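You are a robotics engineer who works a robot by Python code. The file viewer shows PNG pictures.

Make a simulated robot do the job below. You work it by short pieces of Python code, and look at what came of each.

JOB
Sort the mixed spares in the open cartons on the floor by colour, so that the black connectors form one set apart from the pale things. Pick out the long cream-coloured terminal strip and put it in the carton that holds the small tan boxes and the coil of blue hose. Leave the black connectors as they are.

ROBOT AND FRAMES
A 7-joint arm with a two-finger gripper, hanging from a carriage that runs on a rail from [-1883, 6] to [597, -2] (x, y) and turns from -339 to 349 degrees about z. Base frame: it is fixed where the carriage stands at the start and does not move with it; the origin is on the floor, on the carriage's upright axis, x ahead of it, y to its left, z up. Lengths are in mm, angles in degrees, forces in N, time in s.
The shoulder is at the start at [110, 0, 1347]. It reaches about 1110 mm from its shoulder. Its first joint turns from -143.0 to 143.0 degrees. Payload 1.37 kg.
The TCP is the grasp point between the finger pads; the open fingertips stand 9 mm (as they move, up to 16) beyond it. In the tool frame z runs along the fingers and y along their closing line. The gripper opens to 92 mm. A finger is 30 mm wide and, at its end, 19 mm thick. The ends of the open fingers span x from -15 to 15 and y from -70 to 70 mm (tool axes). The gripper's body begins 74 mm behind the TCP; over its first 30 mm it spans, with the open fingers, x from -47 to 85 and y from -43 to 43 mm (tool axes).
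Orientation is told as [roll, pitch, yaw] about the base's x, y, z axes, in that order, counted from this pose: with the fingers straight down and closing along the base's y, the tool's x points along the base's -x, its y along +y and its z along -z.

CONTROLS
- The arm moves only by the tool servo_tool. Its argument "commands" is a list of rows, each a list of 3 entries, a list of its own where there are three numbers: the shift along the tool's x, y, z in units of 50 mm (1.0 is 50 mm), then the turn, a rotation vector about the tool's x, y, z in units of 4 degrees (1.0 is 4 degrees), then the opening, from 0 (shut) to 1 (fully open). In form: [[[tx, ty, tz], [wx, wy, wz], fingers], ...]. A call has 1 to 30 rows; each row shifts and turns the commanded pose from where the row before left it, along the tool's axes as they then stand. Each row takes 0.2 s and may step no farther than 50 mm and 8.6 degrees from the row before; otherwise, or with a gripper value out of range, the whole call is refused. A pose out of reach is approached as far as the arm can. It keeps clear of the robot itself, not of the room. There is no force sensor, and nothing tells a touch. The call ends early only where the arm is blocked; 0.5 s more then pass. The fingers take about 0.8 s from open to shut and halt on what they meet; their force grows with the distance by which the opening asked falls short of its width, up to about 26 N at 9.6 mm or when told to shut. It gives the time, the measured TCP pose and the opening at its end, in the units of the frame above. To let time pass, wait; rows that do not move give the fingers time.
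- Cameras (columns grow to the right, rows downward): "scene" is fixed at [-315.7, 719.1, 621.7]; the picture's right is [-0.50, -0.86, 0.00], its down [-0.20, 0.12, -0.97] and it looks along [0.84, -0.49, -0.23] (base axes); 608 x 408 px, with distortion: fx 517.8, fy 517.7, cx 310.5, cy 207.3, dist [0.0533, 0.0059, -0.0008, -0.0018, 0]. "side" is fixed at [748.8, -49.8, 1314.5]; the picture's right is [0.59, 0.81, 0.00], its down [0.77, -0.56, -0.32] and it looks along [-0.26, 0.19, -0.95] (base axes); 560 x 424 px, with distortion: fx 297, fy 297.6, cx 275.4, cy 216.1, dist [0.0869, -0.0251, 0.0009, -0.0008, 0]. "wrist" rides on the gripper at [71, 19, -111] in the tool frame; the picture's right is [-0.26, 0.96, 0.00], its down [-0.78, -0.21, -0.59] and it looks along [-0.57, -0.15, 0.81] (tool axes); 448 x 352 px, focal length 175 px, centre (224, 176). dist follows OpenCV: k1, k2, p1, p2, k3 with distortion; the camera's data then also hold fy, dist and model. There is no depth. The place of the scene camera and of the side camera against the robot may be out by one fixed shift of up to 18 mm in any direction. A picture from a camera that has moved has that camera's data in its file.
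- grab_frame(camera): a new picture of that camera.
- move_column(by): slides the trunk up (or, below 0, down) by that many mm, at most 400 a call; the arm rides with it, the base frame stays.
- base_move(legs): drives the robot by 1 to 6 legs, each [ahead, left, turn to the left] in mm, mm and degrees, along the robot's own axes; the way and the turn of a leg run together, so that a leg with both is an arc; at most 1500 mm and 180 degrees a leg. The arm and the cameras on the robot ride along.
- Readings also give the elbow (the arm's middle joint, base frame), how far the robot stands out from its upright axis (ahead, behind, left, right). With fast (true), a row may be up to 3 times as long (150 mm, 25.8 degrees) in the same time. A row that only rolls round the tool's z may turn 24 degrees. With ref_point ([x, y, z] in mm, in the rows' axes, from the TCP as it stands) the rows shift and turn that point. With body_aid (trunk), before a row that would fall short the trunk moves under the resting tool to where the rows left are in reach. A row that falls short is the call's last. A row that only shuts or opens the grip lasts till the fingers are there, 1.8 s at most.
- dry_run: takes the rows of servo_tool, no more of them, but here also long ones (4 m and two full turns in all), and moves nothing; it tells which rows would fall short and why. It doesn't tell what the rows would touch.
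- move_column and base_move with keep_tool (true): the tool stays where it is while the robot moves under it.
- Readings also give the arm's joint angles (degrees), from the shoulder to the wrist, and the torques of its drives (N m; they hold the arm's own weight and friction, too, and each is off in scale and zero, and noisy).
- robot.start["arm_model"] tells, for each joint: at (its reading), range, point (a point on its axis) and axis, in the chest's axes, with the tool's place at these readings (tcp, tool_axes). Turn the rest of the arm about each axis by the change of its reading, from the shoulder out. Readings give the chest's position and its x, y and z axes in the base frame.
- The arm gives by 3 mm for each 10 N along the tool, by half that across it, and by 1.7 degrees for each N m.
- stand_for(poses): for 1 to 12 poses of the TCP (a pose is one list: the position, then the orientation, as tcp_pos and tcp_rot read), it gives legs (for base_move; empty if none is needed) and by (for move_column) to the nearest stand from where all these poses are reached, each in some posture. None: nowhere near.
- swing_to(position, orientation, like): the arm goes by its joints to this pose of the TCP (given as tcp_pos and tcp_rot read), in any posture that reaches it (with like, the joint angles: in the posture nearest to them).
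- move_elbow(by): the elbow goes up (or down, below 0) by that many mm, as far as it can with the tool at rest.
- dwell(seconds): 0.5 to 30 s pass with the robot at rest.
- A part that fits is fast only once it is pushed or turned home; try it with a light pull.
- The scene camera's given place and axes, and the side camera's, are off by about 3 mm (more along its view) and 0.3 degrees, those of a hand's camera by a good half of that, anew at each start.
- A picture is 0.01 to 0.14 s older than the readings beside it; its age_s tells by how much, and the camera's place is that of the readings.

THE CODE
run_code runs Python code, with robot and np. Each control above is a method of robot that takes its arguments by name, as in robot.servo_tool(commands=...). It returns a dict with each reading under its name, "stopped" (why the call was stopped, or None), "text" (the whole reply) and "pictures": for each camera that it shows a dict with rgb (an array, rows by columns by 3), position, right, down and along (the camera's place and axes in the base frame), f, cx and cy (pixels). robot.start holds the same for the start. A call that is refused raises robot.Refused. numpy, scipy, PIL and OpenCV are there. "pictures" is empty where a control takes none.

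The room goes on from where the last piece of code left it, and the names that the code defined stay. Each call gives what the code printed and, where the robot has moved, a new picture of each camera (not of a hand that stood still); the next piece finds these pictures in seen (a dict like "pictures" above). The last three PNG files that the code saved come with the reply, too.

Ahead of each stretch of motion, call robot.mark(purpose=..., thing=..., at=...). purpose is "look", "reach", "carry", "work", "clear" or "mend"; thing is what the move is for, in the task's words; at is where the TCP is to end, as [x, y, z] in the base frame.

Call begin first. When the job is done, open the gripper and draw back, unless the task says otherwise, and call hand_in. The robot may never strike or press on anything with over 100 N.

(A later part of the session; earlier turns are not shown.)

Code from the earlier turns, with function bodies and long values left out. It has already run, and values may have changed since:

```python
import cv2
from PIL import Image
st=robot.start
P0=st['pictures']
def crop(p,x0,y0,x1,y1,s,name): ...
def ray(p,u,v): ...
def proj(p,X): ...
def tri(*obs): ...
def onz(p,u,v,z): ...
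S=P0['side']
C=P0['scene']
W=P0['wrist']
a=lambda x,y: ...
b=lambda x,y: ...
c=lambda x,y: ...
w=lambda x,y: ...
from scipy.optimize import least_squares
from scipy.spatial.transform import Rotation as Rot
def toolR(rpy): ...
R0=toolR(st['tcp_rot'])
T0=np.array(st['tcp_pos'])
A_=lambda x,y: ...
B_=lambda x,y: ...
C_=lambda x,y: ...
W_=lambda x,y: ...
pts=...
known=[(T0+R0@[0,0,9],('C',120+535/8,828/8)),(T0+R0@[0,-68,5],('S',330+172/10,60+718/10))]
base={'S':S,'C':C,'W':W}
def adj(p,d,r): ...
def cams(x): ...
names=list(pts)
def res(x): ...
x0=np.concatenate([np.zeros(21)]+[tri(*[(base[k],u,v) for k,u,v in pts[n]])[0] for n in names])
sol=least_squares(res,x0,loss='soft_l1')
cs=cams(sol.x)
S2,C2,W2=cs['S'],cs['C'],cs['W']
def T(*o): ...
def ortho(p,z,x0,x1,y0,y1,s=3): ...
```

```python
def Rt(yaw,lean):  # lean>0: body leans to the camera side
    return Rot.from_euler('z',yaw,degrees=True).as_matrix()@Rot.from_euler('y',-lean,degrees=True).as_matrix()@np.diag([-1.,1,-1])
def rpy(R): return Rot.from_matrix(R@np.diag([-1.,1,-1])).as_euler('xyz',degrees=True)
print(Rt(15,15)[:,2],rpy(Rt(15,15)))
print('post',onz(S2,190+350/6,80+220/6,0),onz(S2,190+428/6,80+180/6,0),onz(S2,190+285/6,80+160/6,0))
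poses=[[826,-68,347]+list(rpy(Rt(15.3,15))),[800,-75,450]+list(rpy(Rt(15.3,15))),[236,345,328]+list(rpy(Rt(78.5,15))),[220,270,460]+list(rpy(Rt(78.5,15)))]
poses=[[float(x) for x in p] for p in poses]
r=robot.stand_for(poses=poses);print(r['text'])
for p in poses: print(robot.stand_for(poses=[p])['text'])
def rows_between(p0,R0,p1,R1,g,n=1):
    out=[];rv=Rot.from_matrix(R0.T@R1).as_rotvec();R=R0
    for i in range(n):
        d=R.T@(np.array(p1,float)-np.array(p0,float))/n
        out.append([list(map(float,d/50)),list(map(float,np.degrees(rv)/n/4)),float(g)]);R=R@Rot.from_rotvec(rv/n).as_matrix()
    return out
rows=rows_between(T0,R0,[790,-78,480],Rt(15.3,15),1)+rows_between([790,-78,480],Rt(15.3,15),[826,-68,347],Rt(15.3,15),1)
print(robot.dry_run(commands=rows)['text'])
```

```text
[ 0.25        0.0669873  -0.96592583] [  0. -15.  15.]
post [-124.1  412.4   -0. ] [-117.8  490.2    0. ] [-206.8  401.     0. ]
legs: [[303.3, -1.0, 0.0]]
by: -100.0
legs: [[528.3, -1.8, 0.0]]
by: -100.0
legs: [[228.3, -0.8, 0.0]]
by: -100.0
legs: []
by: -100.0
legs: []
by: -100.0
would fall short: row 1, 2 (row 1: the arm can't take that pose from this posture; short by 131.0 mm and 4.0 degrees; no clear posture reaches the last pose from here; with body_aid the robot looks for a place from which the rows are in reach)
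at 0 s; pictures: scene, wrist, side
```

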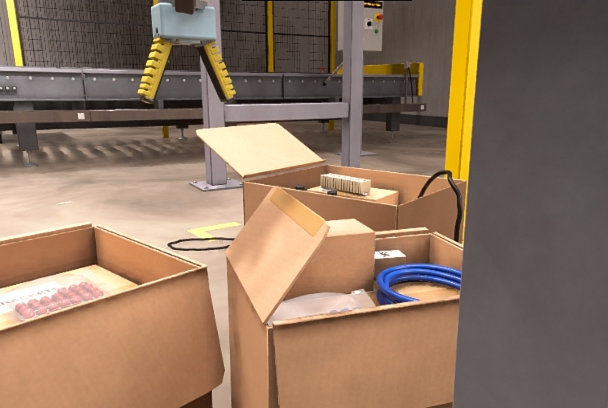

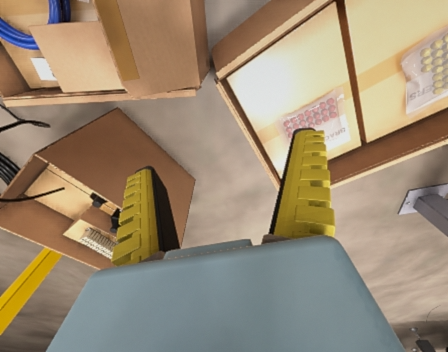

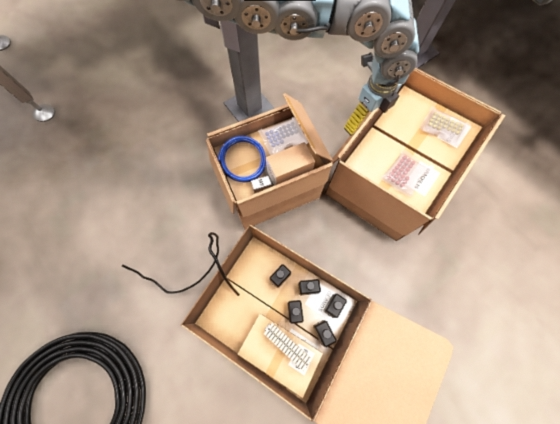

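```python
AM=st['arm_model'];q0=np.array(AM['at']);rng=np.array(AM['range'])
def fk(q,chest):
    R=np.eye(3);t=np.zeros(3);P=[]
    for i in range(7):
        p=np.array(AM['point'][i]);ax=np.array(AM['axis'][i]);P.append(R@p+t+chest)
        Ri=Rot.from_rotvec(ax*np.radians(q[i]-q0[i])).as_matrix()
        t=t+R@(p-Ri@p);R=R@Ri
    return R@np.array(AM['tcp'])+t+chest,R@np.array(AM['tool_axes']).T,np.array(P)
mid=rng.mean(1);half=(rng[:,1]-rng[:,0])/2
def ik(p,R,chest,qi):
    def f(q):
        pp,RR,_=fk(q,chest)
        return np.concatenate([pp-p,5*np.degrees(Rot.from_matrix(RR.T@R).as_rotvec()),.5*(q-qi)/half,.2*((q-mid)/half)**3])
    s=least_squares(f,np.clip(qi,rng[:,0]+.01,rng[:,1]-.01),bounds=(rng[:,0],rng[:,1]))
    return s.x,np.linalg.norm(s.fun[:6])
np.set_printoptions(suppress=True,linewidth=150)
for bx,dz in((303,-100),(260,-130),(350,-100),(303,-140)):
    ch=np.array([bx,1.2,1263.6+dz]);q=q0.copy();print(bx,dz)
    way=[(T0+[bx,0,dz],R0),([795,-77,470],Rt(15.3,15)),([826,-68,347],Rt(15.3,15)),([810,-72,470],Rt(15.3,15)),([500,60,490],Rt(45,15)),([225,220,470],Rt(78.5,15)),([236,345,328],Rt(78.5,15)),([215,240,520],Rt(78.5,15))]
    for (pa,Ra),(pb,Rb) in zip(way[:-1],way[1:]):
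        rv=Rot.from_matrix(Ra.T@Rb).as_rotvec();em=0
        for s in np.linspace(0,1,6)[1:]:
            q,e=ik(np.array(pa)*(1-s)+np.array(pb)*s,Ra@Rot.from_rotvec(rv*s).as_matrix(),ch,q);em=max(em,e)
        print('  ',pb,q.round(0),round(em,1),fk(q,ch)[2][3].round(0))
```

```text
303 -100
   [795, -77, 470] [ 29.  -2. -13.  30. -15. -35. -55.] 0.0 [553.  61. 667.]
   [826, -68, 347] [ 37.   0. -13.  20. -14. -24. -51.] 0.0 [586.  17. 671.]
   [810, -72, 470] [ 35.  -2. -20.  29. -28. -33. -64.] 0.0 [591.  89. 701.]
   [500, 60, 490] [ 102.  -20.  -15.   37.  -12.  -33. -172.] 12.0 [593. 195. 798.]
   [225, 220, 470] [  97.  -24.   36.   25.   63.  -12. -163.] 16.5 [195. 161. 901.]
   [236, 345, 328] [  25.  -16.  -10.    9.    4.    1. -122.] 0.0 [293. 164. 729.]
   [215, 240, 520] [ -40.  -24.  -36.   27.    4.  -10. -112.] 55.1 [149. 108. 901.]
260 -130
   [795, -77, 470] [ 28.   1. -16.  30. -22. -36. -55.] 0.0 [555.  62. 655.]
   [826, -68, 347] [ 37.   2. -15.  20. -19. -25. -48.] 0.0 [578.  15. 659.]
   [810, -72, 470] [ 34.   1. -23.  28. -35. -33. -63.] 0.0 [587.  86. 695.]
   [500, 60, 490] [  69.  -19.  -36.   37.  -31.  -29. -172.] 22.0 [573. 176. 829.]
   [225, 220, 470] [ -32.  -24.  -36.   31.   -2.  -16. -115.] 31.6 [125. 145. 871.]
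   [236, 345, 328] [ 17. -19. -20.  17. -34.  -5. -96.] 8.1 [239. 222. 766.]
   [215, 240, 520] [ -36.  -24.  -36.   31.    4.  -17. -115.] 77.7 [114. 126. 871.]
350 -100
   [795, -77, 470] [ 32.  -4. -14.  32. -15. -36. -60.] 0.0 [570.  79. 666.]
   [826, -68, 347] [ 42.  -2. -14.  23. -14. -25. -60.] 0.0 [601.  44. 668.]
   [810, -72, 470] [ 37.  -4. -21.  31. -29. -33. -72.] 0.0 [618. 110. 705.]
   [500, 60, 490] [ 101.  -19.   17.   37.   31.  -31. -118.] 12.8 [371. 227. 785.]
   [225, 220, 470] [  91.  -24.   36.   22.   74.  -11. -172.] 21.7 [228. 139. 901.]
   [236, 345, 328] [  29.  -16.   -8.    8.  -10.    3. -110.] 15.3 [337. 164. 730.]
   [215, 240, 520] [  19.   -9.   -8.  -13.   -1.   26. -104.] 0.0 [421.  96. 666.]
303 -140
   [795, -77, 470] [ 30.  -1. -18.  32. -26. -37. -63.] 0.0 [582.  89. 651.]
   [826, -68, 347] [ 42.  -1. -18.  23. -23. -27. -59.] 0.0 [596.  51. 651.]
   [810, -72, 470] [ 35.  -1. -26.  31. -39. -34. -72.] 0.0 [618. 111. 697.]
   [500, 60, 490] [  76.  -20.  -31.   37.  -28.  -30. -172.] 47.1 [610. 185. 804.]
   [225, 220, 470] [  95.  -24.   36.   25.   61.  -13. -159.] 55.2 [191. 154. 861.]
   [236, 345, 328] [  29.  -21.   -7.   16.   34.   -4. -154.] 28.3 [224. 188. 753.]
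   [215, 240, 520] [  95.  -24.   36.   23.   72.  -13. -172.] 104.4 [190. 153. 861.]
at 0 s; pictures: none, as the robot has not moved
```

```python
print('cable top',T(('S',213,234),('C',445,172)))
print('src flap',T(('S',452,345),('C',196,130)))
def simpath(way,ch,q):
    for (pa,Ra),(pb,Rb) in zip(way[:-1],way[1:]):
        rv=Rot.from_matrix(Ra.T@Rb).as_rotvec();em=0
        for s in np.linspace(0,1,6)[1:]:
            q,e=ik(np.array(pa)*(1-s)+np.array(pb)*s,Ra@Rot.from_rotvec(rv*s).as_matrix(),ch,q);em=max(em,e)
        print('  ',pb,q.round(0),round(em,1),fk(q,ch)[2][3].round(0))
    return q
for bx,dz,bx2 in((260,-100,-150),(260,-80,-150),(260,-80,-220),(300,-60,-100)):
    print(bx,dz,bx2);q=q0.copy()
    q=simpath([(T0+[bx,0,0],R0),([795,-77,470-dz],Rt(15.3,15))],np.array([bx,1.2,1263.6]),q)
    q=simpath([([795,-77,470],Rt(15.3,15)),([826,-68,347],Rt(15.3,15)),([820,-70,490],Rt(15.3,15))],np.array([bx,1.2,1263.6+dz]),q)
    q=simpath([([820-bx+bx2,-70,490],Rt(15.3,15)),([330,110,480],Rt(50,15)),([225,260,430],Rt(78.5,15)),([236,345,328],Rt(78.5,15)),([220,270,440],Rt(78.5,15)),([215,240,520],Rt(78.5,15))],np.array([bx2,1.2,1263.6+dz]),q)
```

```text
cable top (array([450.9, -60.8, 435.8]), [4.6, 4.6])
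src flap (array([1053.1,  268.8,  487.1]), [0.9, 0.9])
260 -100 -150
   [795, -77, 570] [ 27.   0. -12.  28. -14. -35. -49.] 0.0 [539.  41. 770.]
   [826, -68, 347] [ 32.   3. -11.  17. -11. -23. -43.] 0.0 [579. -11. 680.]
   [820, -70, 490] [ 31.   1. -19.  28. -27. -34. -56.] 0.0 [579.  69. 705.]
   [330, 110, 480] [ 12.  -3. -25.  30. -35. -33. -82.] 0.0 [ 85. 182. 729.]
   [225, 260, 430] [ -8.  -4. -24.  27. -32. -30. -85.] 0.0 [-13. 206. 722.]
   [236, 345, 328] [-14.   2. -16.  15. -22. -20. -53.] 0.0 [ 81. 181. 695.]
   [220, 270, 440] [-14.  -4. -23.  28. -30. -31. -79.] 0.0 [-24. 201. 713.]
   [215, 240, 520] [-18.  -3. -28.  33. -43. -35. -92.] 0.0 [-32. 236. 750.]
260 -80 -150
   [795, -77, 550] [ 27.   0. -10.  27. -10. -33. -46.] 0.0 [531.  28. 763.]
   [826, -68, 347] [ 29.   4.  -8.  15.  -6. -21. -40.] 0.0 [589. -30. 701.]
   [820, -70, 490] [ 28.   1. -15.  27. -19. -33. -50.] 0.0 [564.  48. 704.]
   [330, 110, 480] [ 12.  -3. -22.  29. -29. -33. -77.] 0.0 [ 76. 164. 728.]
   [225, 260, 430] [ -7.  -4. -22.  26. -29. -29. -82.] 0.0 [ -9. 195. 731.]
   [236, 345, 328] [-19.   4. -13.  12. -15. -18. -47.] 0.0 [108. 177. 713.]
   [220, 270, 440] [-14.  -3. -20.  27. -24. -30. -75.] 0.0 [-21. 183. 717.]
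   [215, 240, 520] [-16.  -4. -26.  32. -38. -35. -90.] 0.0 [-34. 224. 757.]
260 -80 -220
   [795, -77, 550] [ 27.   0. -10.  27. -10. -33. -46.] 0.0 [531.  28. 763.]
   [826, -68, 347] [ 29.   4.  -8.  15.  -6. -21. -40.] 0.0 [589. -30. 701.]
   [820, -70, 490] [ 28.   1. -15.  27. -19. -33. -50.] 0.0 [564.  48. 704.]
   [330, 110, 480] [ 15.   1. -20.  25. -27. -32. -70.] 0.0 [ 66. 136. 730.]
   [225, 260, 430] [ -1.  -1. -21.  23. -28. -29. -80.] 0.0 [ -9. 184. 729.]
   [236, 345, 328] [-35.   9.  -1.   8.  11. -16. -49.] 13.2 [114. 181. 737.]
   [220, 270, 440] [-13.  17.  -8.  -9.  12.  -2. -65.] 0.0 [256. 170. 879.]
   [215, 240, 520] [ -4.  21. -13. -14.  11.   1. -63.] 0.0 [286. 155. 952.]
300 -60 -100
   [795, -77, 530] [ 28.  -1.  -9.  28.  -7. -33. -48.] 0.0 [533.  31. 753.]
   [826, -68, 347] [ 30.   2.  -7.  16.  -4. -20. -43.] 0.0 [595. -23. 706.]
   [820, -70, 490] [ 28.  -1. -12.  28. -14. -33. -50.] 0.0 [565.  49. 707.]
   [330, 110, 480] [  9.  -5. -19.  30. -22. -32. -76.] 0.0 [ 74. 158. 731.]
   [225, 260, 430] [-11.  -6. -21.  27. -25. -27. -79.] 0.0 [ -2. 180. 743.]
   [236, 345, 328] [-24.   3. -12.  12. -16. -16. -43.] 0.0 [125. 176. 722.]
   [220, 270, 440] [-20.  -5. -18.  28. -21. -29. -71.] 0.0 [-13. 163. 728.]
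   [215, 240, 520] [-22.  -6. -24.  33. -32. -34. -85.] 0.0 [-35. 200. 765.]
at 0 s; pictures: none, as the robot has not moved
```

```python
from scipy.interpolate import CubicSpline, PchipInterpolator
from scipy.spatial.transform import Slerp
cur={}
def upd(r):
    cur['p']=np.array(r['tcp_pos'],float);cur['R']=toolR(r['tcp_rot']);cur['r']=r
    print({k:r[k] for k in('stopped','time_s','tcp_pos','tcp_rot','grip_width','joint angles','robot x, y, heading')});return r
def path_rows(way,g0,g1=None,step=40,dang=6,ramp=2):
    if g1 is None:g1=g0
    ps=np.array([cur['p']]+[np.array(w[0],float) for w in way]);Rs=Rot.from_matrix([cur['R']]+[w[1] for w in way])
    seg=[max(np.linalg.norm(ps[i+1]-ps[i])/step,np.degrees((Rs[i].inv()*Rs[i+1]).magnitude())/dang,1e-3) for i in range(len(ps)-1)]
    s=np.concatenate([[0],np.cumsum(seg)]);n=int(np.ceil(s[-1]))+ramp
    v=np.array([min(1,(i+1)/(ramp+1),(n-i)/(ramp+1)) for i in range(n)]);ss=np.clip(np.cumsum(v)/v.sum()*s[-1],0,s[-1])
    f=PchipInterpolator(s,ps);sl=Slerp(s,Rs);p=ps[0];R=cur['R'];rows=[];tr=[]
    for i,x in enumerate(ss):
        p1=f(x);R1=sl(x).as_matrix()
        rows.append([[float(a) for a in R.T@(p1-p)/50],[float(a) for a in np.degrees(Rot.from_matrix(R.T@R1).as_rotvec())/4],float(g0+(g1-g0)*(i+1)/n)])
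        p,R=p1,R1;tr.append((p,R))
    cur['tr']=tr
    return rows
robot.mark(purpose='reach',thing='long cream-coloured terminal strip',at=[826,-68,347])
r=upd(robot.base_move(legs=[[280,0,0]]))
rows=path_rows([([797,-76,535],Rt(15.3,15))],1,.78)
d=robot.dry_run(commands=rows);print(len(rows),d['text'])
if 'would fall short' not in d['text']:
    r=upd(robot.servo_tool(commands=rows));PA=r['pictures']
    if not r['stopped']: r=upd(robot.move_column(by=-80))
```

```text
{'stopped': None, 'time_s': 2.2, 'tcp_pos': [750.2, 467.0, 590.4], 'tcp_rot': [0.0, 0.0, -0.3], 'grip_width': 91.7, 'joint angles': [-42.0, 14.3, -6.9, 10.8, -10.1, -29.0, 52.0], 'robot x, y, heading': [275.8, -1.0, -0.1]}
16 every row is in reach
{'stopped': None, 'time_s': 6.3, 'tcp_pos': [798.2, -74.8, 535.0], 'tcp_rot': [0.0, -15.0, 15.4], 'grip_width': 72.8, 'joint angles': [-3.1, -1.2, 15.9, 24.0, 34.3, -25.5, -9.7], 'robot x, y, heading': [277.5, 2.2, -0.0]}
{'stopped': None, 'time_s': 7.8, 'tcp_pos': [798.1, -75.1, 454.6], 'tcp_rot': [0.0, -15.0, 15.4], 'grip_width': 72.8, 'joint angles': [-3.1, -1.2, 16.0, 24.0, 34.4, -25.5, -9.7], 'robot x, y, heading': [277.5, 2.2, -0.0]}
at 8 s; pictures: scene, wrist, side
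```

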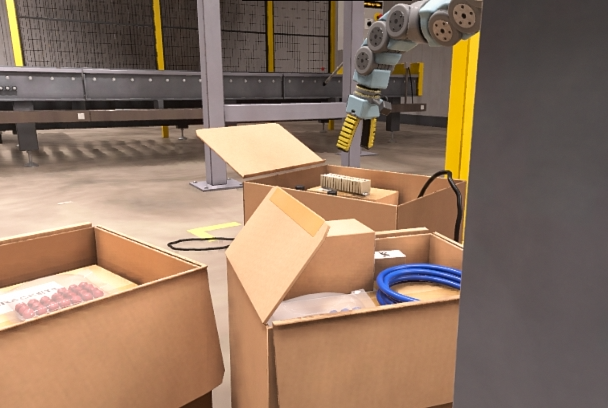

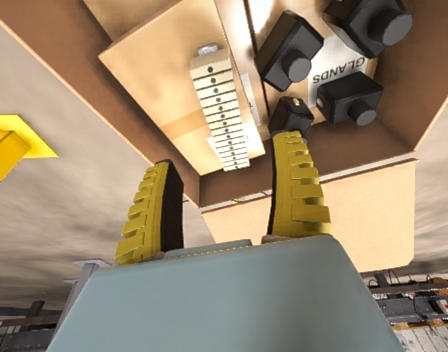

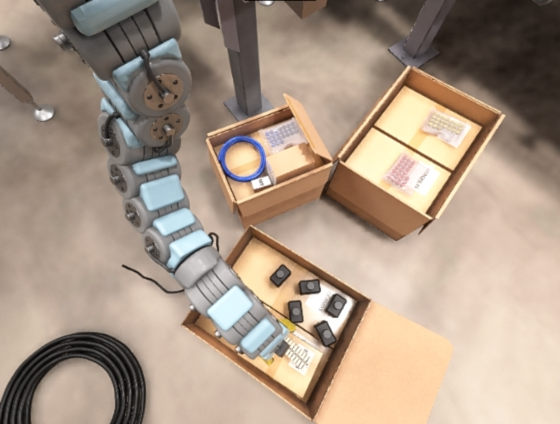

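```python
PB=dict(seen);WB=PB['wrist'];print(PA.keys())
crop(WB,160,20,290,190,7,'a.png')
if 'wrist' in PA:
    WA=PA['wrist'];crop(WA,160,0,290,170,7,'b.png')
Image.fromarray(ortho(WB,363,700,960,-170,50,4)).save('c.png')
```

```text
dict_keys([])
at 8 s; pictures: a.png, c.png
```

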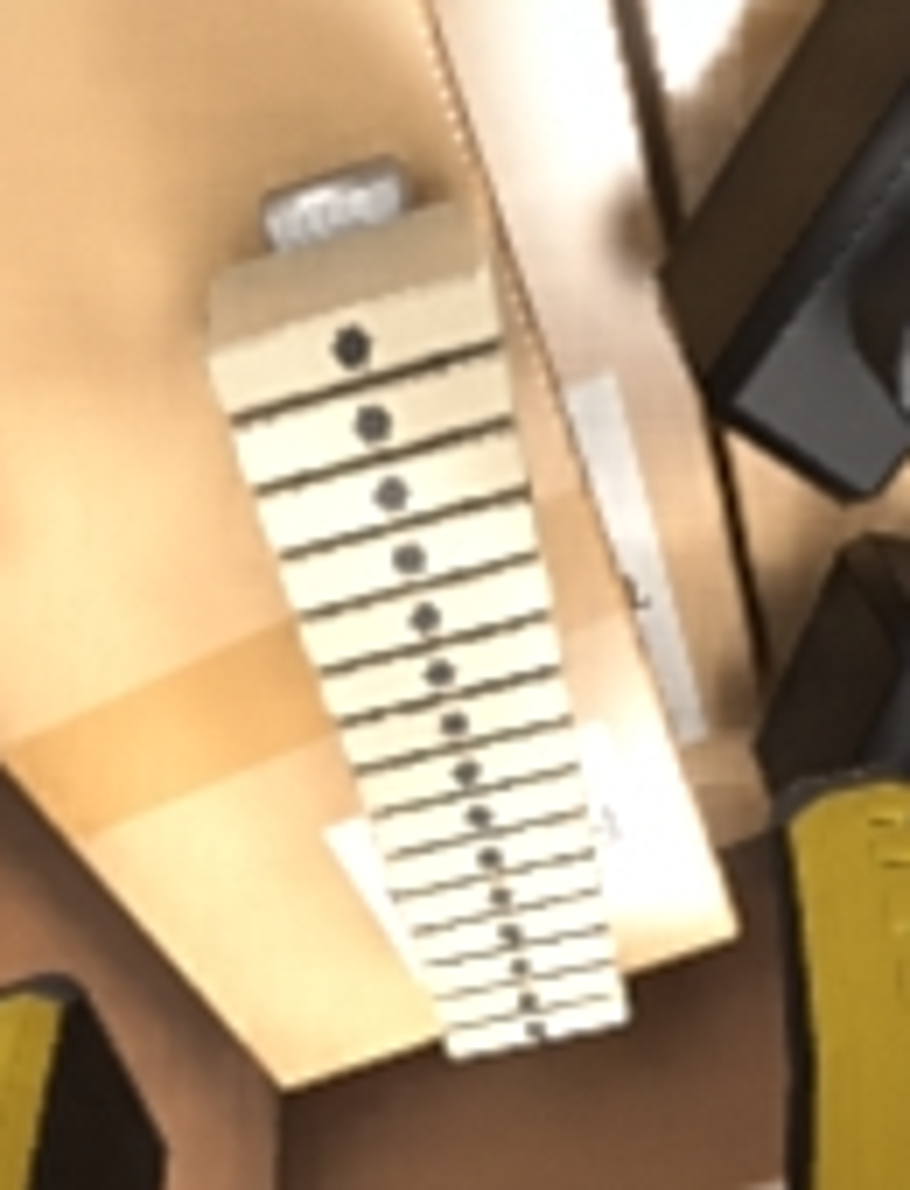

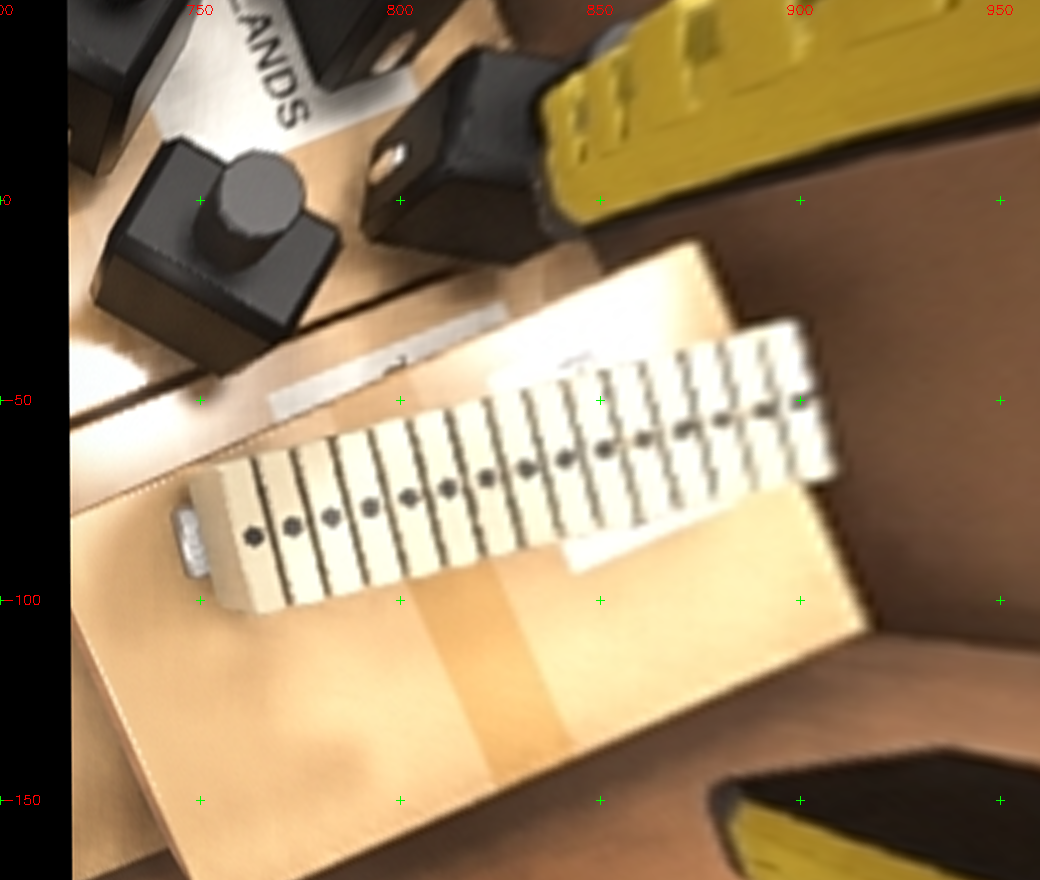

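```python
wb=lambda x,y:(WB,160+x/7,20+y/7)
bx=tri(wb(737,937),(S2,250+872/12,310+518/12));print('box top',bx)
print('strip top',tri(wb(210,355),(C2,310+60.8,160+20)),tri(wb(490,268),(C2,310+51.2,160+22.5)))
assert abs(bx[0][2]-322)<7
G=np.array([826.0,-68.6,347])
rows=path_rows([(G,Rt(13.9,15))],.78,.72,step=30)
d=robot.dry_run(commands=rows);print(len(rows),d['text'])
assert 'would fall short' not in d['text']
robot.mark(purpose='reach',thing='long cream-coloured terminal strip',at=[float(x) for x in G])
r=upd(robot.servo_tool(commands=rows))
if not r['stopped'] and np.linalg.norm(cur['p']-G)<4:
    r=upd(robot.servo_tool(commands=[[[0,0,0],[0,0,0],0]]))
```

```text
box top (array([912.3,   5.6, 323.6]), [0.3, 0.3])
strip top (array([ 763.7, -102.8,  363.8]), [0.0, 0.0]) (array([754.9, -65.7, 362. ]), [0.4, 0.4])
6 every row is in reach
{'stopped': None, 'time_s': 9.6, 'tcp_pos': [826.5, -69.6, 346.4], 'tcp_rot': [0.1, -15.0, 14.2], 'grip_width': 67.3, 'joint angles': [-12.1, 3.2, 11.8, 13.5, 31.2, -17.5, -20.1], 'robot x, y, heading': [277.5, 2.2, -0.0]}
{'stopped': None, 'time_s': 11.1, 'tcp_pos': [827.4, -70.4, 347.7], 'tcp_rot': [0.1, -14.8, 13.7], 'grip_width': 34.8, 'joint angles': [-12.1, 3.1, 11.8, 13.7, 30.9, -17.7, -19.3], 'robot x, y, heading': [277.5, 2.2, -0.0]}
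at 11 s; pictures: scene, wrist, side
```

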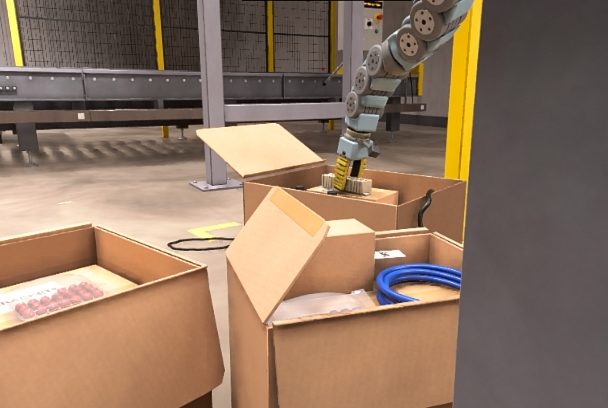

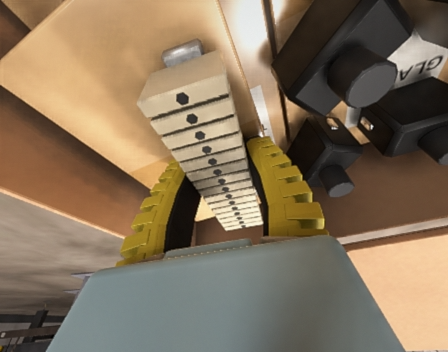

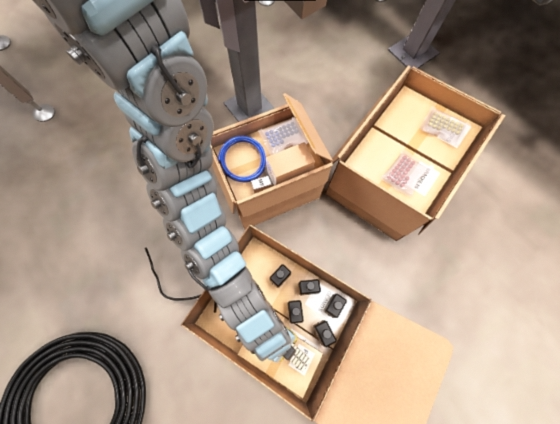

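```python
PC=dict(seen)
def strip_imgs(ps,cam,box,s,name):
    ims=[np.array(Image.fromarray(p[cam]['rgb']).crop(box).resize(((box[2]-box[0])*s,(box[3]-box[1])*s),Image.BICUBIC)) for p in ps]
    Image.fromarray(np.hstack(ims)).save(name)
strip_imgs([P0,PB,PC],'scene',(330,100,480,260),4,'a.png')
strip_imgs([P0,PB,PC],'side',(110,210,270,350),4,'b.png')
r=cur['r'];print(r['text'])
print(fk(np.array(r['joint angles']),np.array(r['chest position']))[2].round(0), PC['wrist']['position'])
```

```text
time_s: 11.1
tcp_pos: [827.4, -70.4, 347.7]
tcp_rot: [0.1, -14.8, 13.7]
grip_width: 34.8
joint angles: [-12.1, 3.1, 11.8, 13.7, 30.9, -17.7, -19.3]
joint torques: [-1.11, 8.01, 4.2, 1.75, 0.16, -0.22, -0.12]
elbow: [568.2, -81.7, 705.9]
joints allow a turn about the tool's z of: [220.0, -150.0]
trunk travel left (down, up): [-99.0, 482.0]
robot x, y, heading: [277.5, 2.2, -0.0]
stands out: [577.0, 140.0, 118.0, 145.0]
chest position: [276.9, -0.8, 1181.9]
chest axes: [[1.0, -0.0054, 0.0], [0.0054, 1.0, 0.0], [0.0, 0.0, 1.0]]
[[ 387.   -1. 1267.]
 [ 435.   10. 1056.]
 [ 455.   22.  922.]
 [ 585.  -55.  702.]
 [ 648.  -57.  676.]
 [ 758.  -53.  532.]
 [ 772.  -49.  473.]] [728.6 -73.8 436.9]
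at 11 s; pictures: a.png, b.png
```

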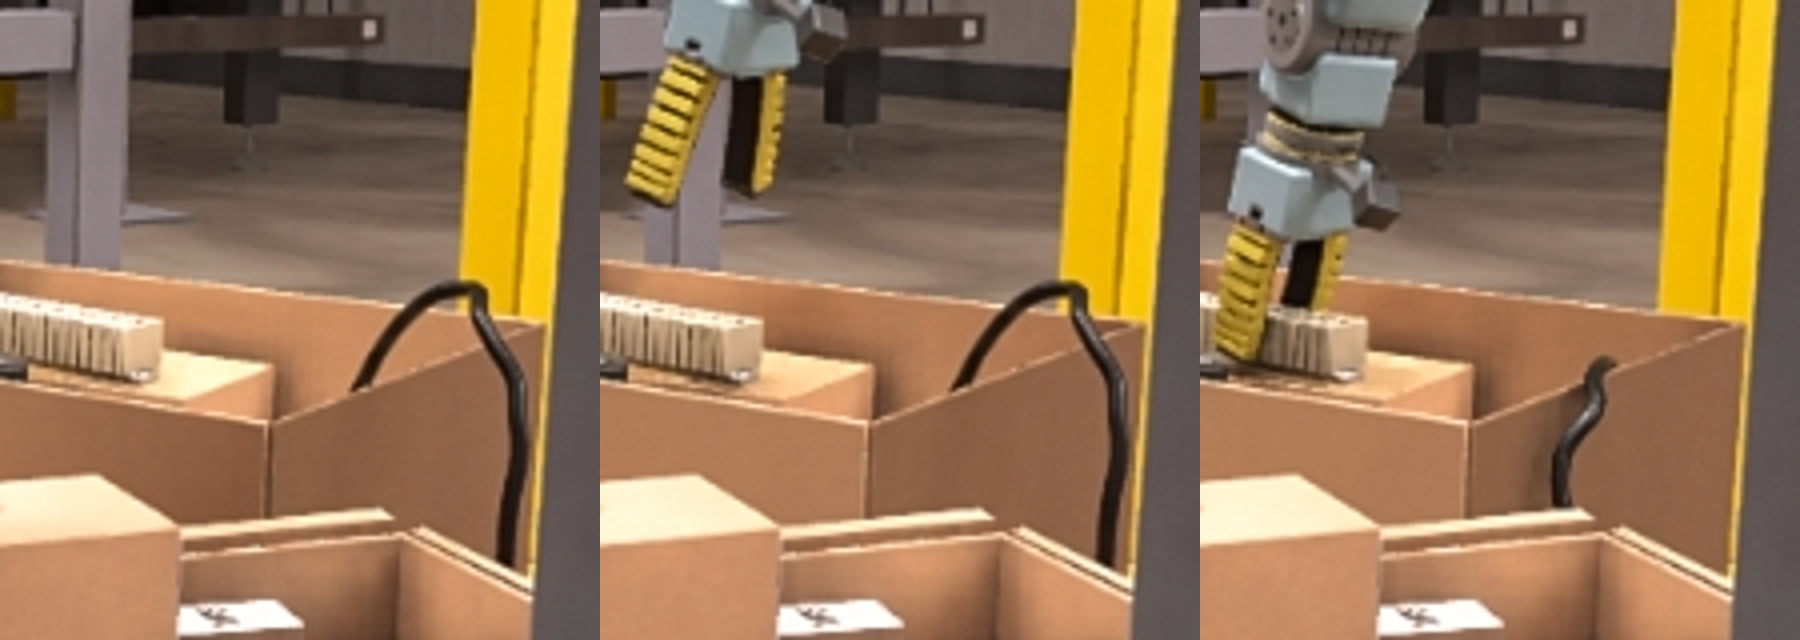

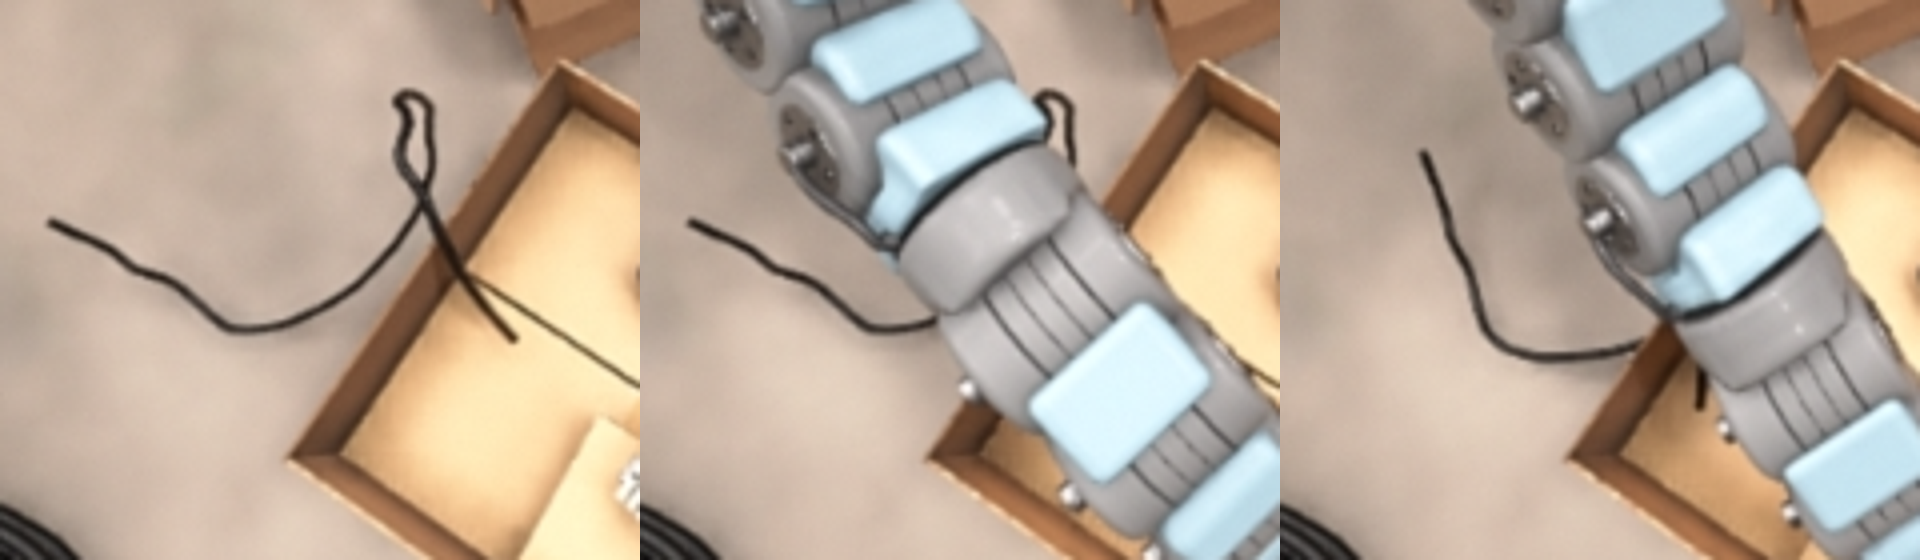

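```python
robot.mark(purpose='carry',thing='long cream-coloured terminal strip',at=[236,345,330])
rows=path_rows([([826,-70,400],Rt(13.9,15)),([815,-66,465],Rt(13.9,15))],0,0,step=30)
d=robot.dry_run(commands=rows);print(len(rows),d['text'])
assert 'would fall short' not in d['text']
r=upd(robot.servo_tool(commands=rows))
PD={c:robot.grab_frame(camera=c)['pictures'][c] for c in('wrist','scene','side')}
dif=np.abs(PD['wrist']['rgb'][90:220,170:250].astype(float)-PC['wrist']['rgb'][90:220,170:250]).mean();print(dif)
if not r['stopped'] and r['grip_width']>30:
    r=upd(robot.base_move(legs=[[-410,0,0]]))
Image.fromarray(np.hstack([PC['wrist']['rgb'],PD['wrist']['rgb']])).resize((1792,704),Image.BICUBIC).save('a.png')
```

```text
6 every row is in reach
{'stopped': None, 'time_s': 12.9, 'tcp_pos': [814.7, -64.8, 462.6], 'tcp_rot': [0.0, -15.2, 14.0], 'grip_width': 34.4, 'joint angles': [-3.5, -0.6, 14.8, 24.2, 31.7, -26.4, -7.7], 'robot x, y, heading': [277.5, 2.2, -0.0]}
27.563717948717947
{'stopped': None, 'time_s': 15.7, 'tcp_pos': [404.8, -65.0, 464.0], 'tcp_rot': [0.0, -15.3, 13.9], 'grip_width': 34.4, 'joint angles': [-3.5, -0.6, 14.8, 24.2, 31.6, -26.4, -7.7], 'robot x, y, heading': [-132.5, 1.2, -0.8]}
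at 16 s; pictures: scene, wrist, side, a.png
```

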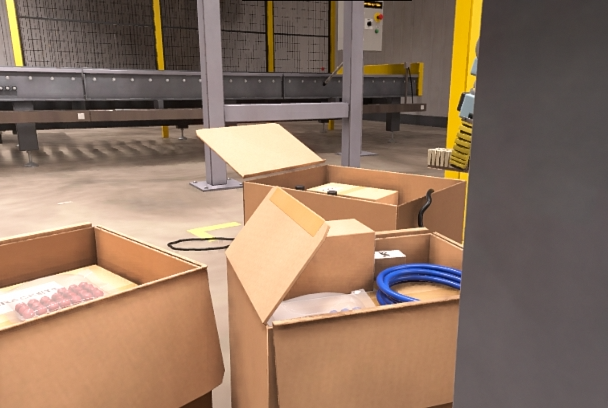

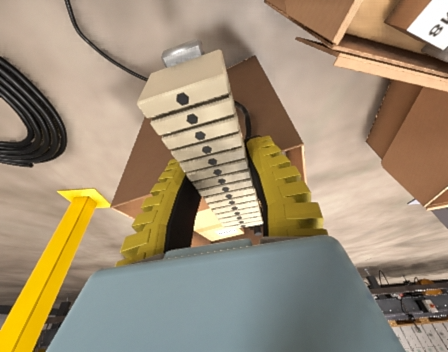

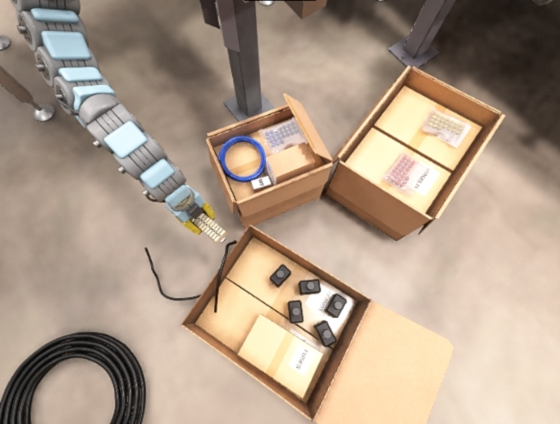

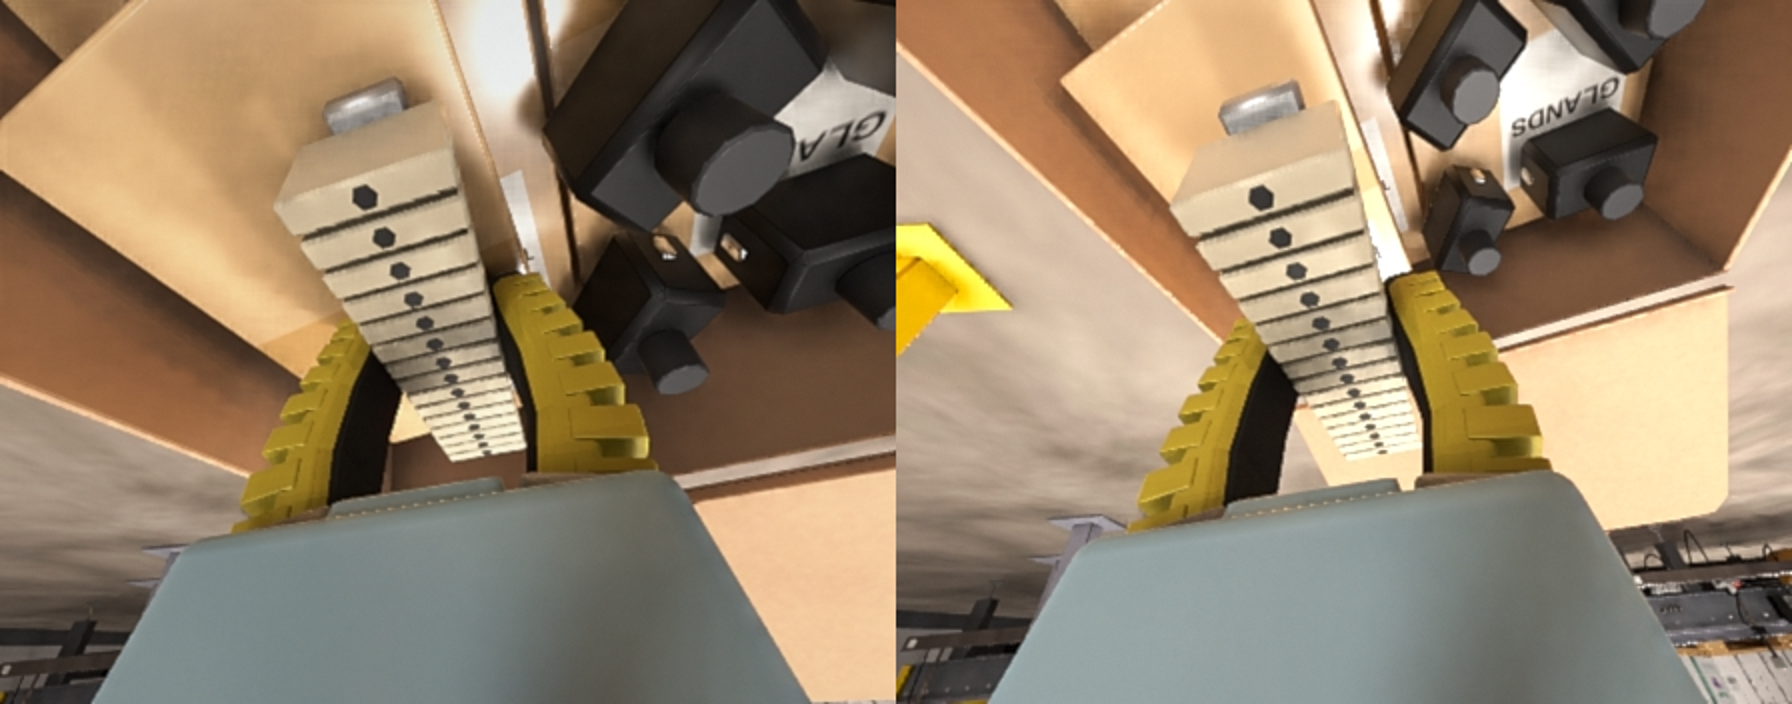

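```python
PE=dict(seen)
UA=np.array([.2,.98,0]);VA=np.array([-.98,.2,0]);OA=np.array([366.,58,0])
def uvz(u,v,z): return OA+u*UA+v*VA+[0,0,z]
def touv(p): p=np.array(p)-OA;return np.array([p@UA,p@VA,p[2]]).round(1)
tgt=uvz(185,185,420);print(tgt)
rows=path_rows([([305,95,460],Rt(48,15)),(tgt,Rt(78.5,15))],0,0,step=35,dang=6)
d=robot.dry_run(commands=rows);print(len(rows),d['text'])
for p,R in cur['tr']:
    ax=R@np.array([-np.cos(np.radians(15)),0,np.sin(np.radians(15))])
    print(touv(p),touv(p+87*ax),touv(p-75*ax))
assert 'would fall short' not in d['text']
r=upd(robot.servo_tool(commands=rows))
```

```text
[221.7 276.3 420. ]
14 every row is in reach
[-105.6  -54.9  464. ] [ -65.7 -132.2  464.4] [-140.1   11.7  463.6]
[-91.1 -39.7 463.9] [ -46.1 -114.2  464.2] [-130.    24.5  463.5]
[-68.9 -17.2 463.5] [-16.6 -86.7 463.8] [-114.    42.8  463.2]
[-46.1   5.  462.9] [ 12.9 -59.  463.1] [-96.9  60.1 462.7]
[-22.7  26.6 462.1] [ 42.4 -31.1 462.2] [-78.8  76.4 461.9]
[  1.2  47.9 461.1] [ 71.8  -3.1 461.1] [-59.6  91.8 461. ]
[ 25.7  68.6 459.9] [101.   24.9 459.9] [-39.1 106.2 459.9]
[ 50.8  88.9 457.3] [129.6  52.  457.3] [-17.1 120.7 457.3]
[ 76.5 108.9 452.6] [158.3  79.  452.6] [  6.1 134.6 452.6]
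[102.8 128.5 446.1] [186.8 106.  446.1] [ 30.3 148.  446.1]
[129.6 147.8 438.2] [215.3 132.7 438.2] [ 55.8 160.9 438.2]
[157.1 166.7 429.4] [243.8 159.1 429.4] [ 82.3 173.2 429.4]
[175.7 179.  423.2] [262.7 176.5 423.2] [100.7 181.1 423.2]
[185.1 185.1 420. ] [272.1 185.1 420. ] [110.1 185.  420. ]
{'stopped': None, 'time_s': 19.5, 'tcp_pos': [222.7, 276.9, 419.6], 'tcp_rot': [-0.1, -14.9, 78.7], 'grip_width': 34.4, 'joint angles': [-50.1, -2.8, 6.5, 24.8, 19.7, -25.8, -27.8], 'robot x, y, heading': [-132.9, 1.2, -0.8]}
at 20 s; pictures: scene, wrist, side
```

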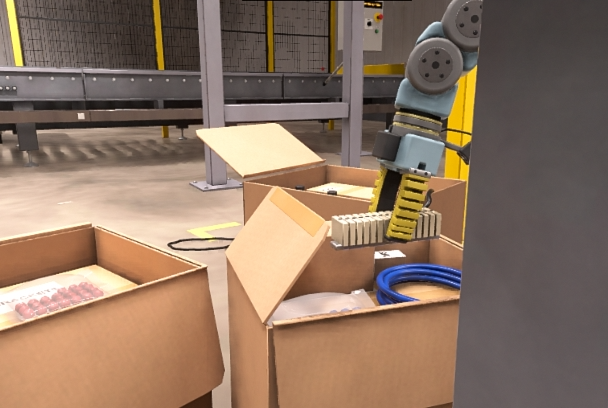

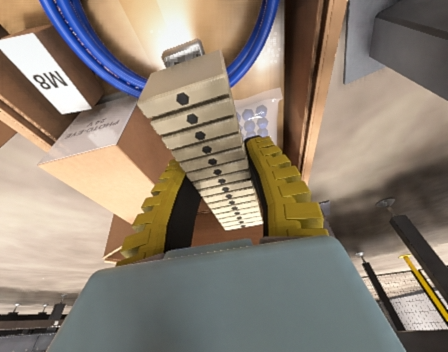

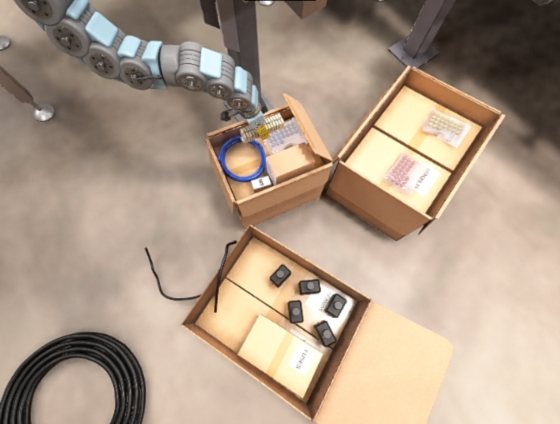

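```python
PF=dict(seen);WF=PF['wrist']
crop(WF,190,0,340,170,7,'a.png')
crop(PF['scene'],260,190,470,330,6,'b.png')
crop(P0['side'],250,105,320,165,14,'c.png')
print('tall box corners',[touv(onz(WF,u,v,386)) for u,v in((40,165),(150,138))])
```

```text
tall box corners [array([161. ,  16.1, 386. ]), array([163.6, 127.6, 386. ])]
at 20 s; pictures: a.png, b.png, c.png
```

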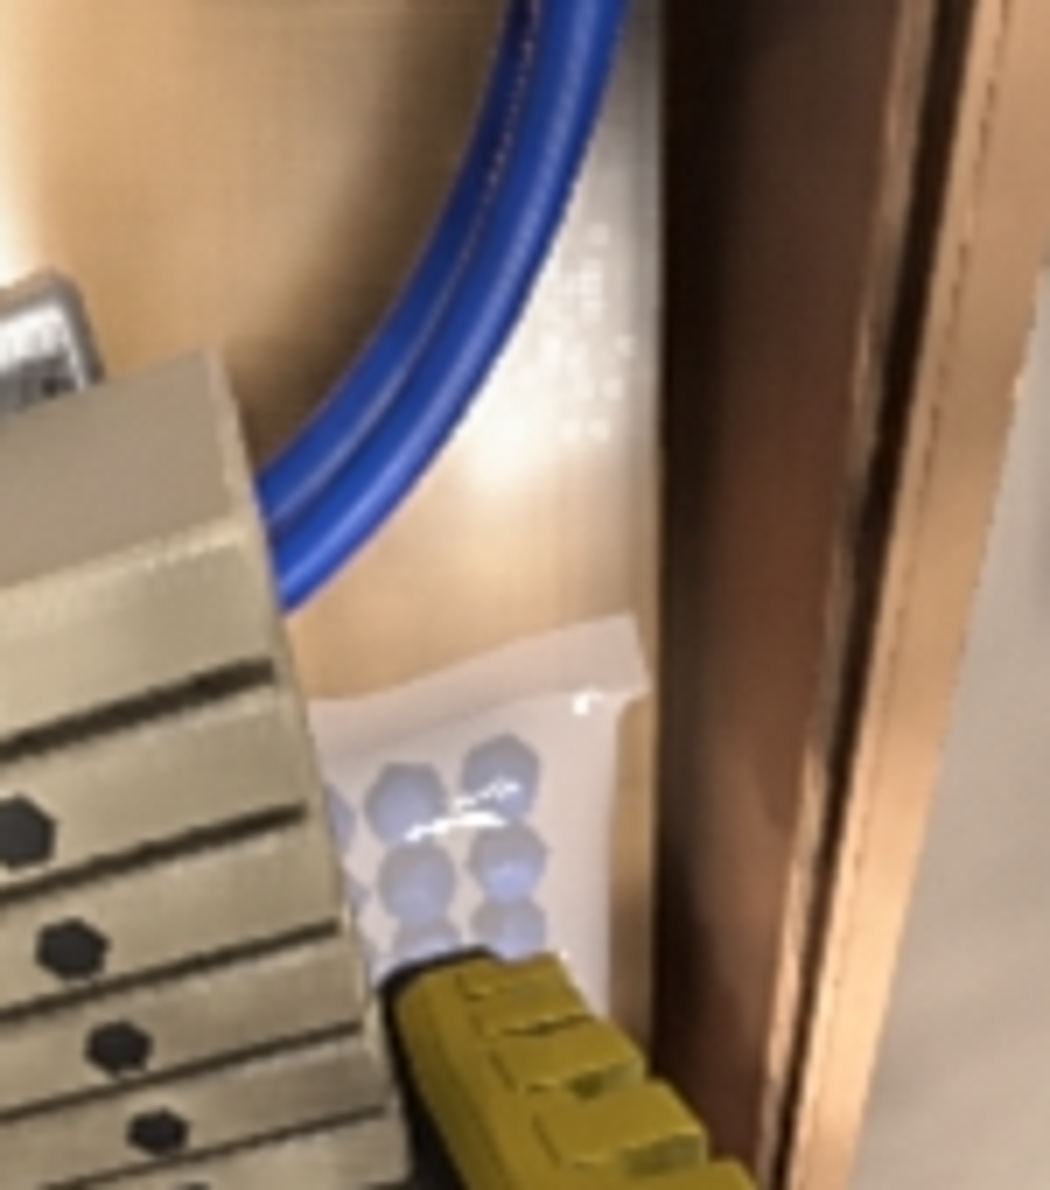

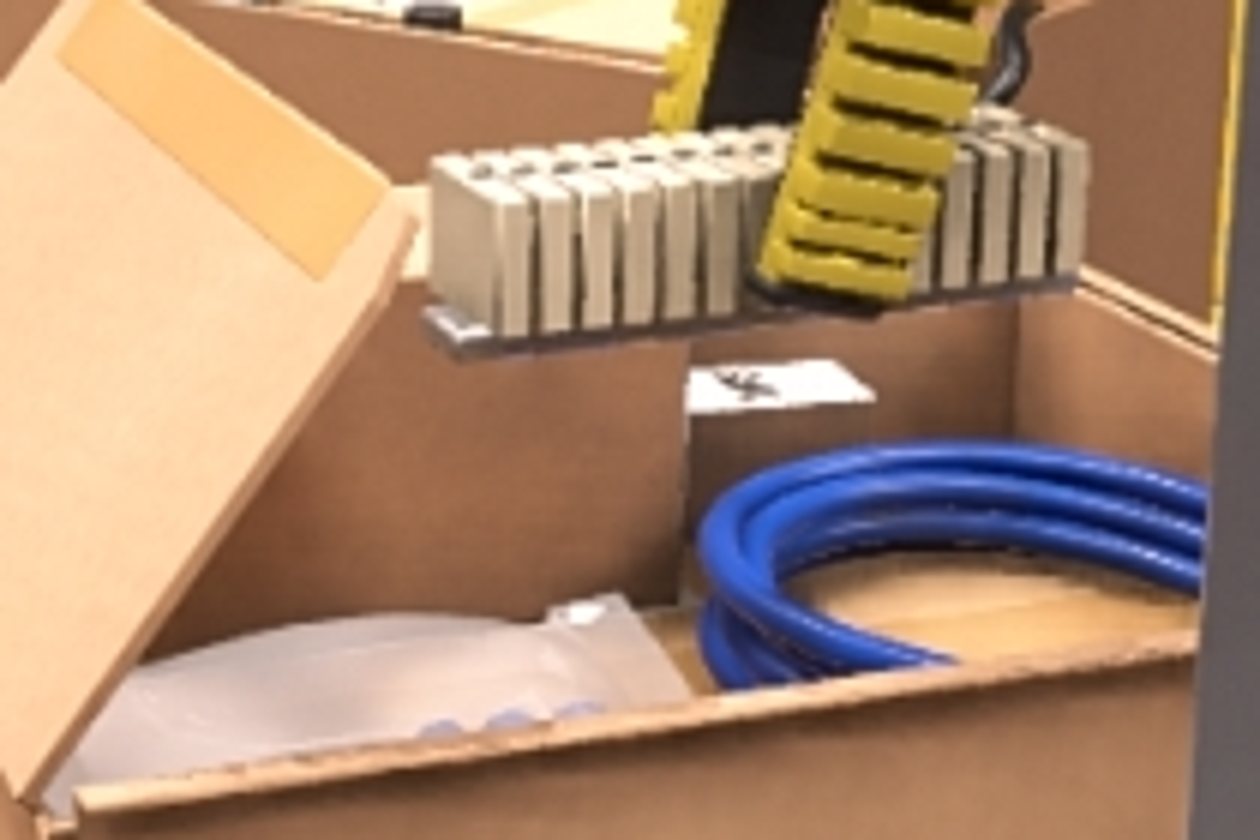

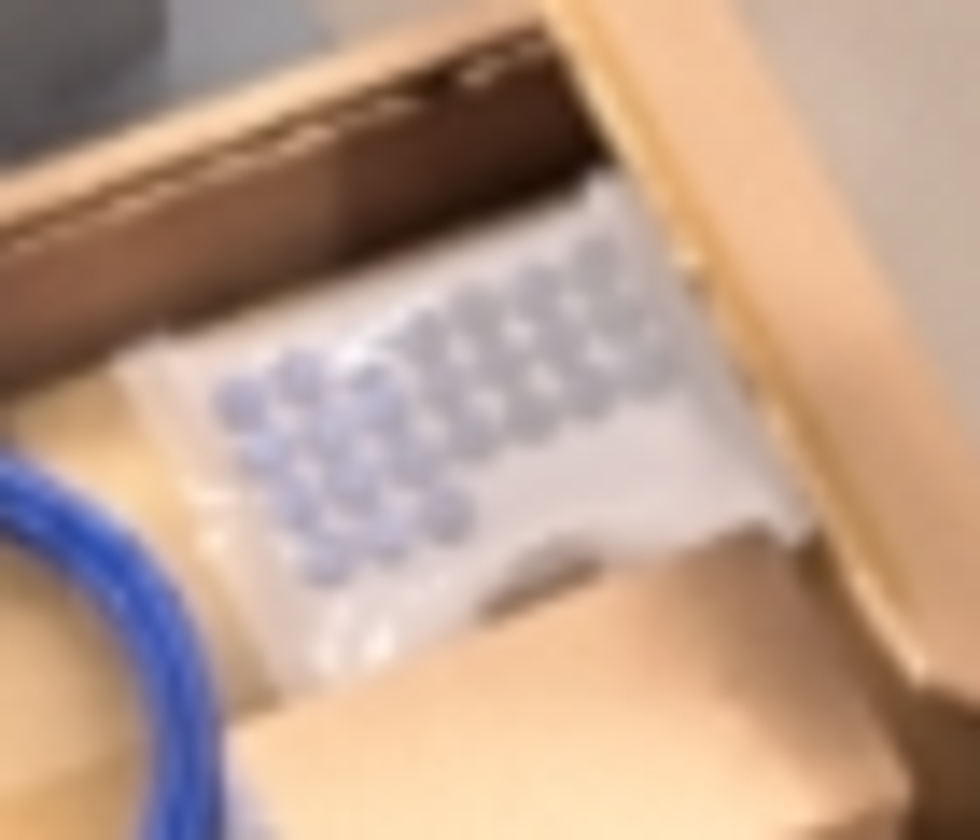

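```python
wf=lambda x,y:(WF,190+x/7,y/7)
sc=lambda x,y:(C2,260+x/6,190+y/6)
sd=lambda x,y:(S2,250+x/14,105+y/14)
def show(n,*o):
    X,e=tri(*o);print(n,X,touv(X),e)
show('ball',wf(502,772),sd(240,405));show('ball',wf(405,800),sd(265,455));show('ball',wf(508,860),sd(300,375));show('ball',wf(415,880),sd(330,440))
show('ball c',sc(580,722),sd(328,562));show('ball c',sc(513,728),sd(390,535));show('ball c',sc(438,738),sd(445,512))
show('corner',wf(632,612),sd(115,358))
for z in(295,300,305): print(z,'far',touv(onz(*sd(615,172),z)),touv(onz(*sd(800,540),z)),'near right',touv(onz(*sc(622,595),z)),'silh',touv(onz(*sc(400,613),z)))
for z in (310,316,322): print('coil edge',z,touv(onz(*wf(288,610),z)),touv(onz(WF,138,98,z)),touv(onz(*sc(698,545),z)))
print('floor/wall',[touv(onz(*wf(660,y),283)) for y in(100,600,1000)])
# strip bottom
print('rail',proj(C2,[cur['p']+[0,0,-24]+87*UA+10*VA])*6-[1560,1140],proj(C2,[cur['p']+[0,0,16]+81*UA+19*VA])*6-[1560,1140])
im=ortho(WF,300,100,380,150,480,3);Image.fromarray(im).save('a.png')
```

```text
ball [180.6 323.4 295.7] [223.  234.8 295.7] [0.5, 0.5]
ball [198.9 318.9 297.8] [222.3 215.9 297.8] [0.4, 0.4]
ball [184.8 340.9 299.1] [241.  234.2 299.1] [0.0, 0.0]
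ball [203.7 338.1 295.1] [242.  215.1 295.1] [1.1, 1.1]
ball c [237.7 313.5 298.4] [224.7 176.8 298.4] [1.0, 1.0]
ball c [241.1 331.3 299.6] [242.9 177.1 299.6] [0.3, 0.3]
ball c [244.8 348.8 299.6] [260.7 176.9 299.6] [1.3, 1.3]
corner [152.9 300.5 304.2] [195.  257.3 304.2] [0.2, 0.2]
295 far [351.5 260.  295. ] [346.9 130.9 295. ] near right [180.2 101.2 295. ] silh [240.2  93.9 295. ]
300 far [349.6 256.7 300. ] [345.  128.3 300. ] near right [185.3 112.2 300. ] silh [244.5 105.  300. ]
305 far [347.7 253.5 305. ] [343.2 125.8 305. ] near right [190.6 123.2 305. ] silh [248.8 116.1 305. ]
coil edge 310 [176.3 202.4 310. ] [158.7  98.9 310. ] [162.6 109.5 310. ]
coil edge 316 [173.6 202.4 316. ] [156.5 102.1 316. ] [169.4 123.2 316. ]
coil edge 322 [170.9 202.5 322. ] [154.3 105.2 322. ] [176.3 136.8 322. ]
floor/wall [array([135.5, 267.4, 283. ]), array([205.8, 268.2, 283. ]), array([303.9, 269.2, 283. ])]
rail [[426.43644655 374.89847027]] [[469.69221217 208.1278861 ]]
at 20 s; pictures: a.png
```

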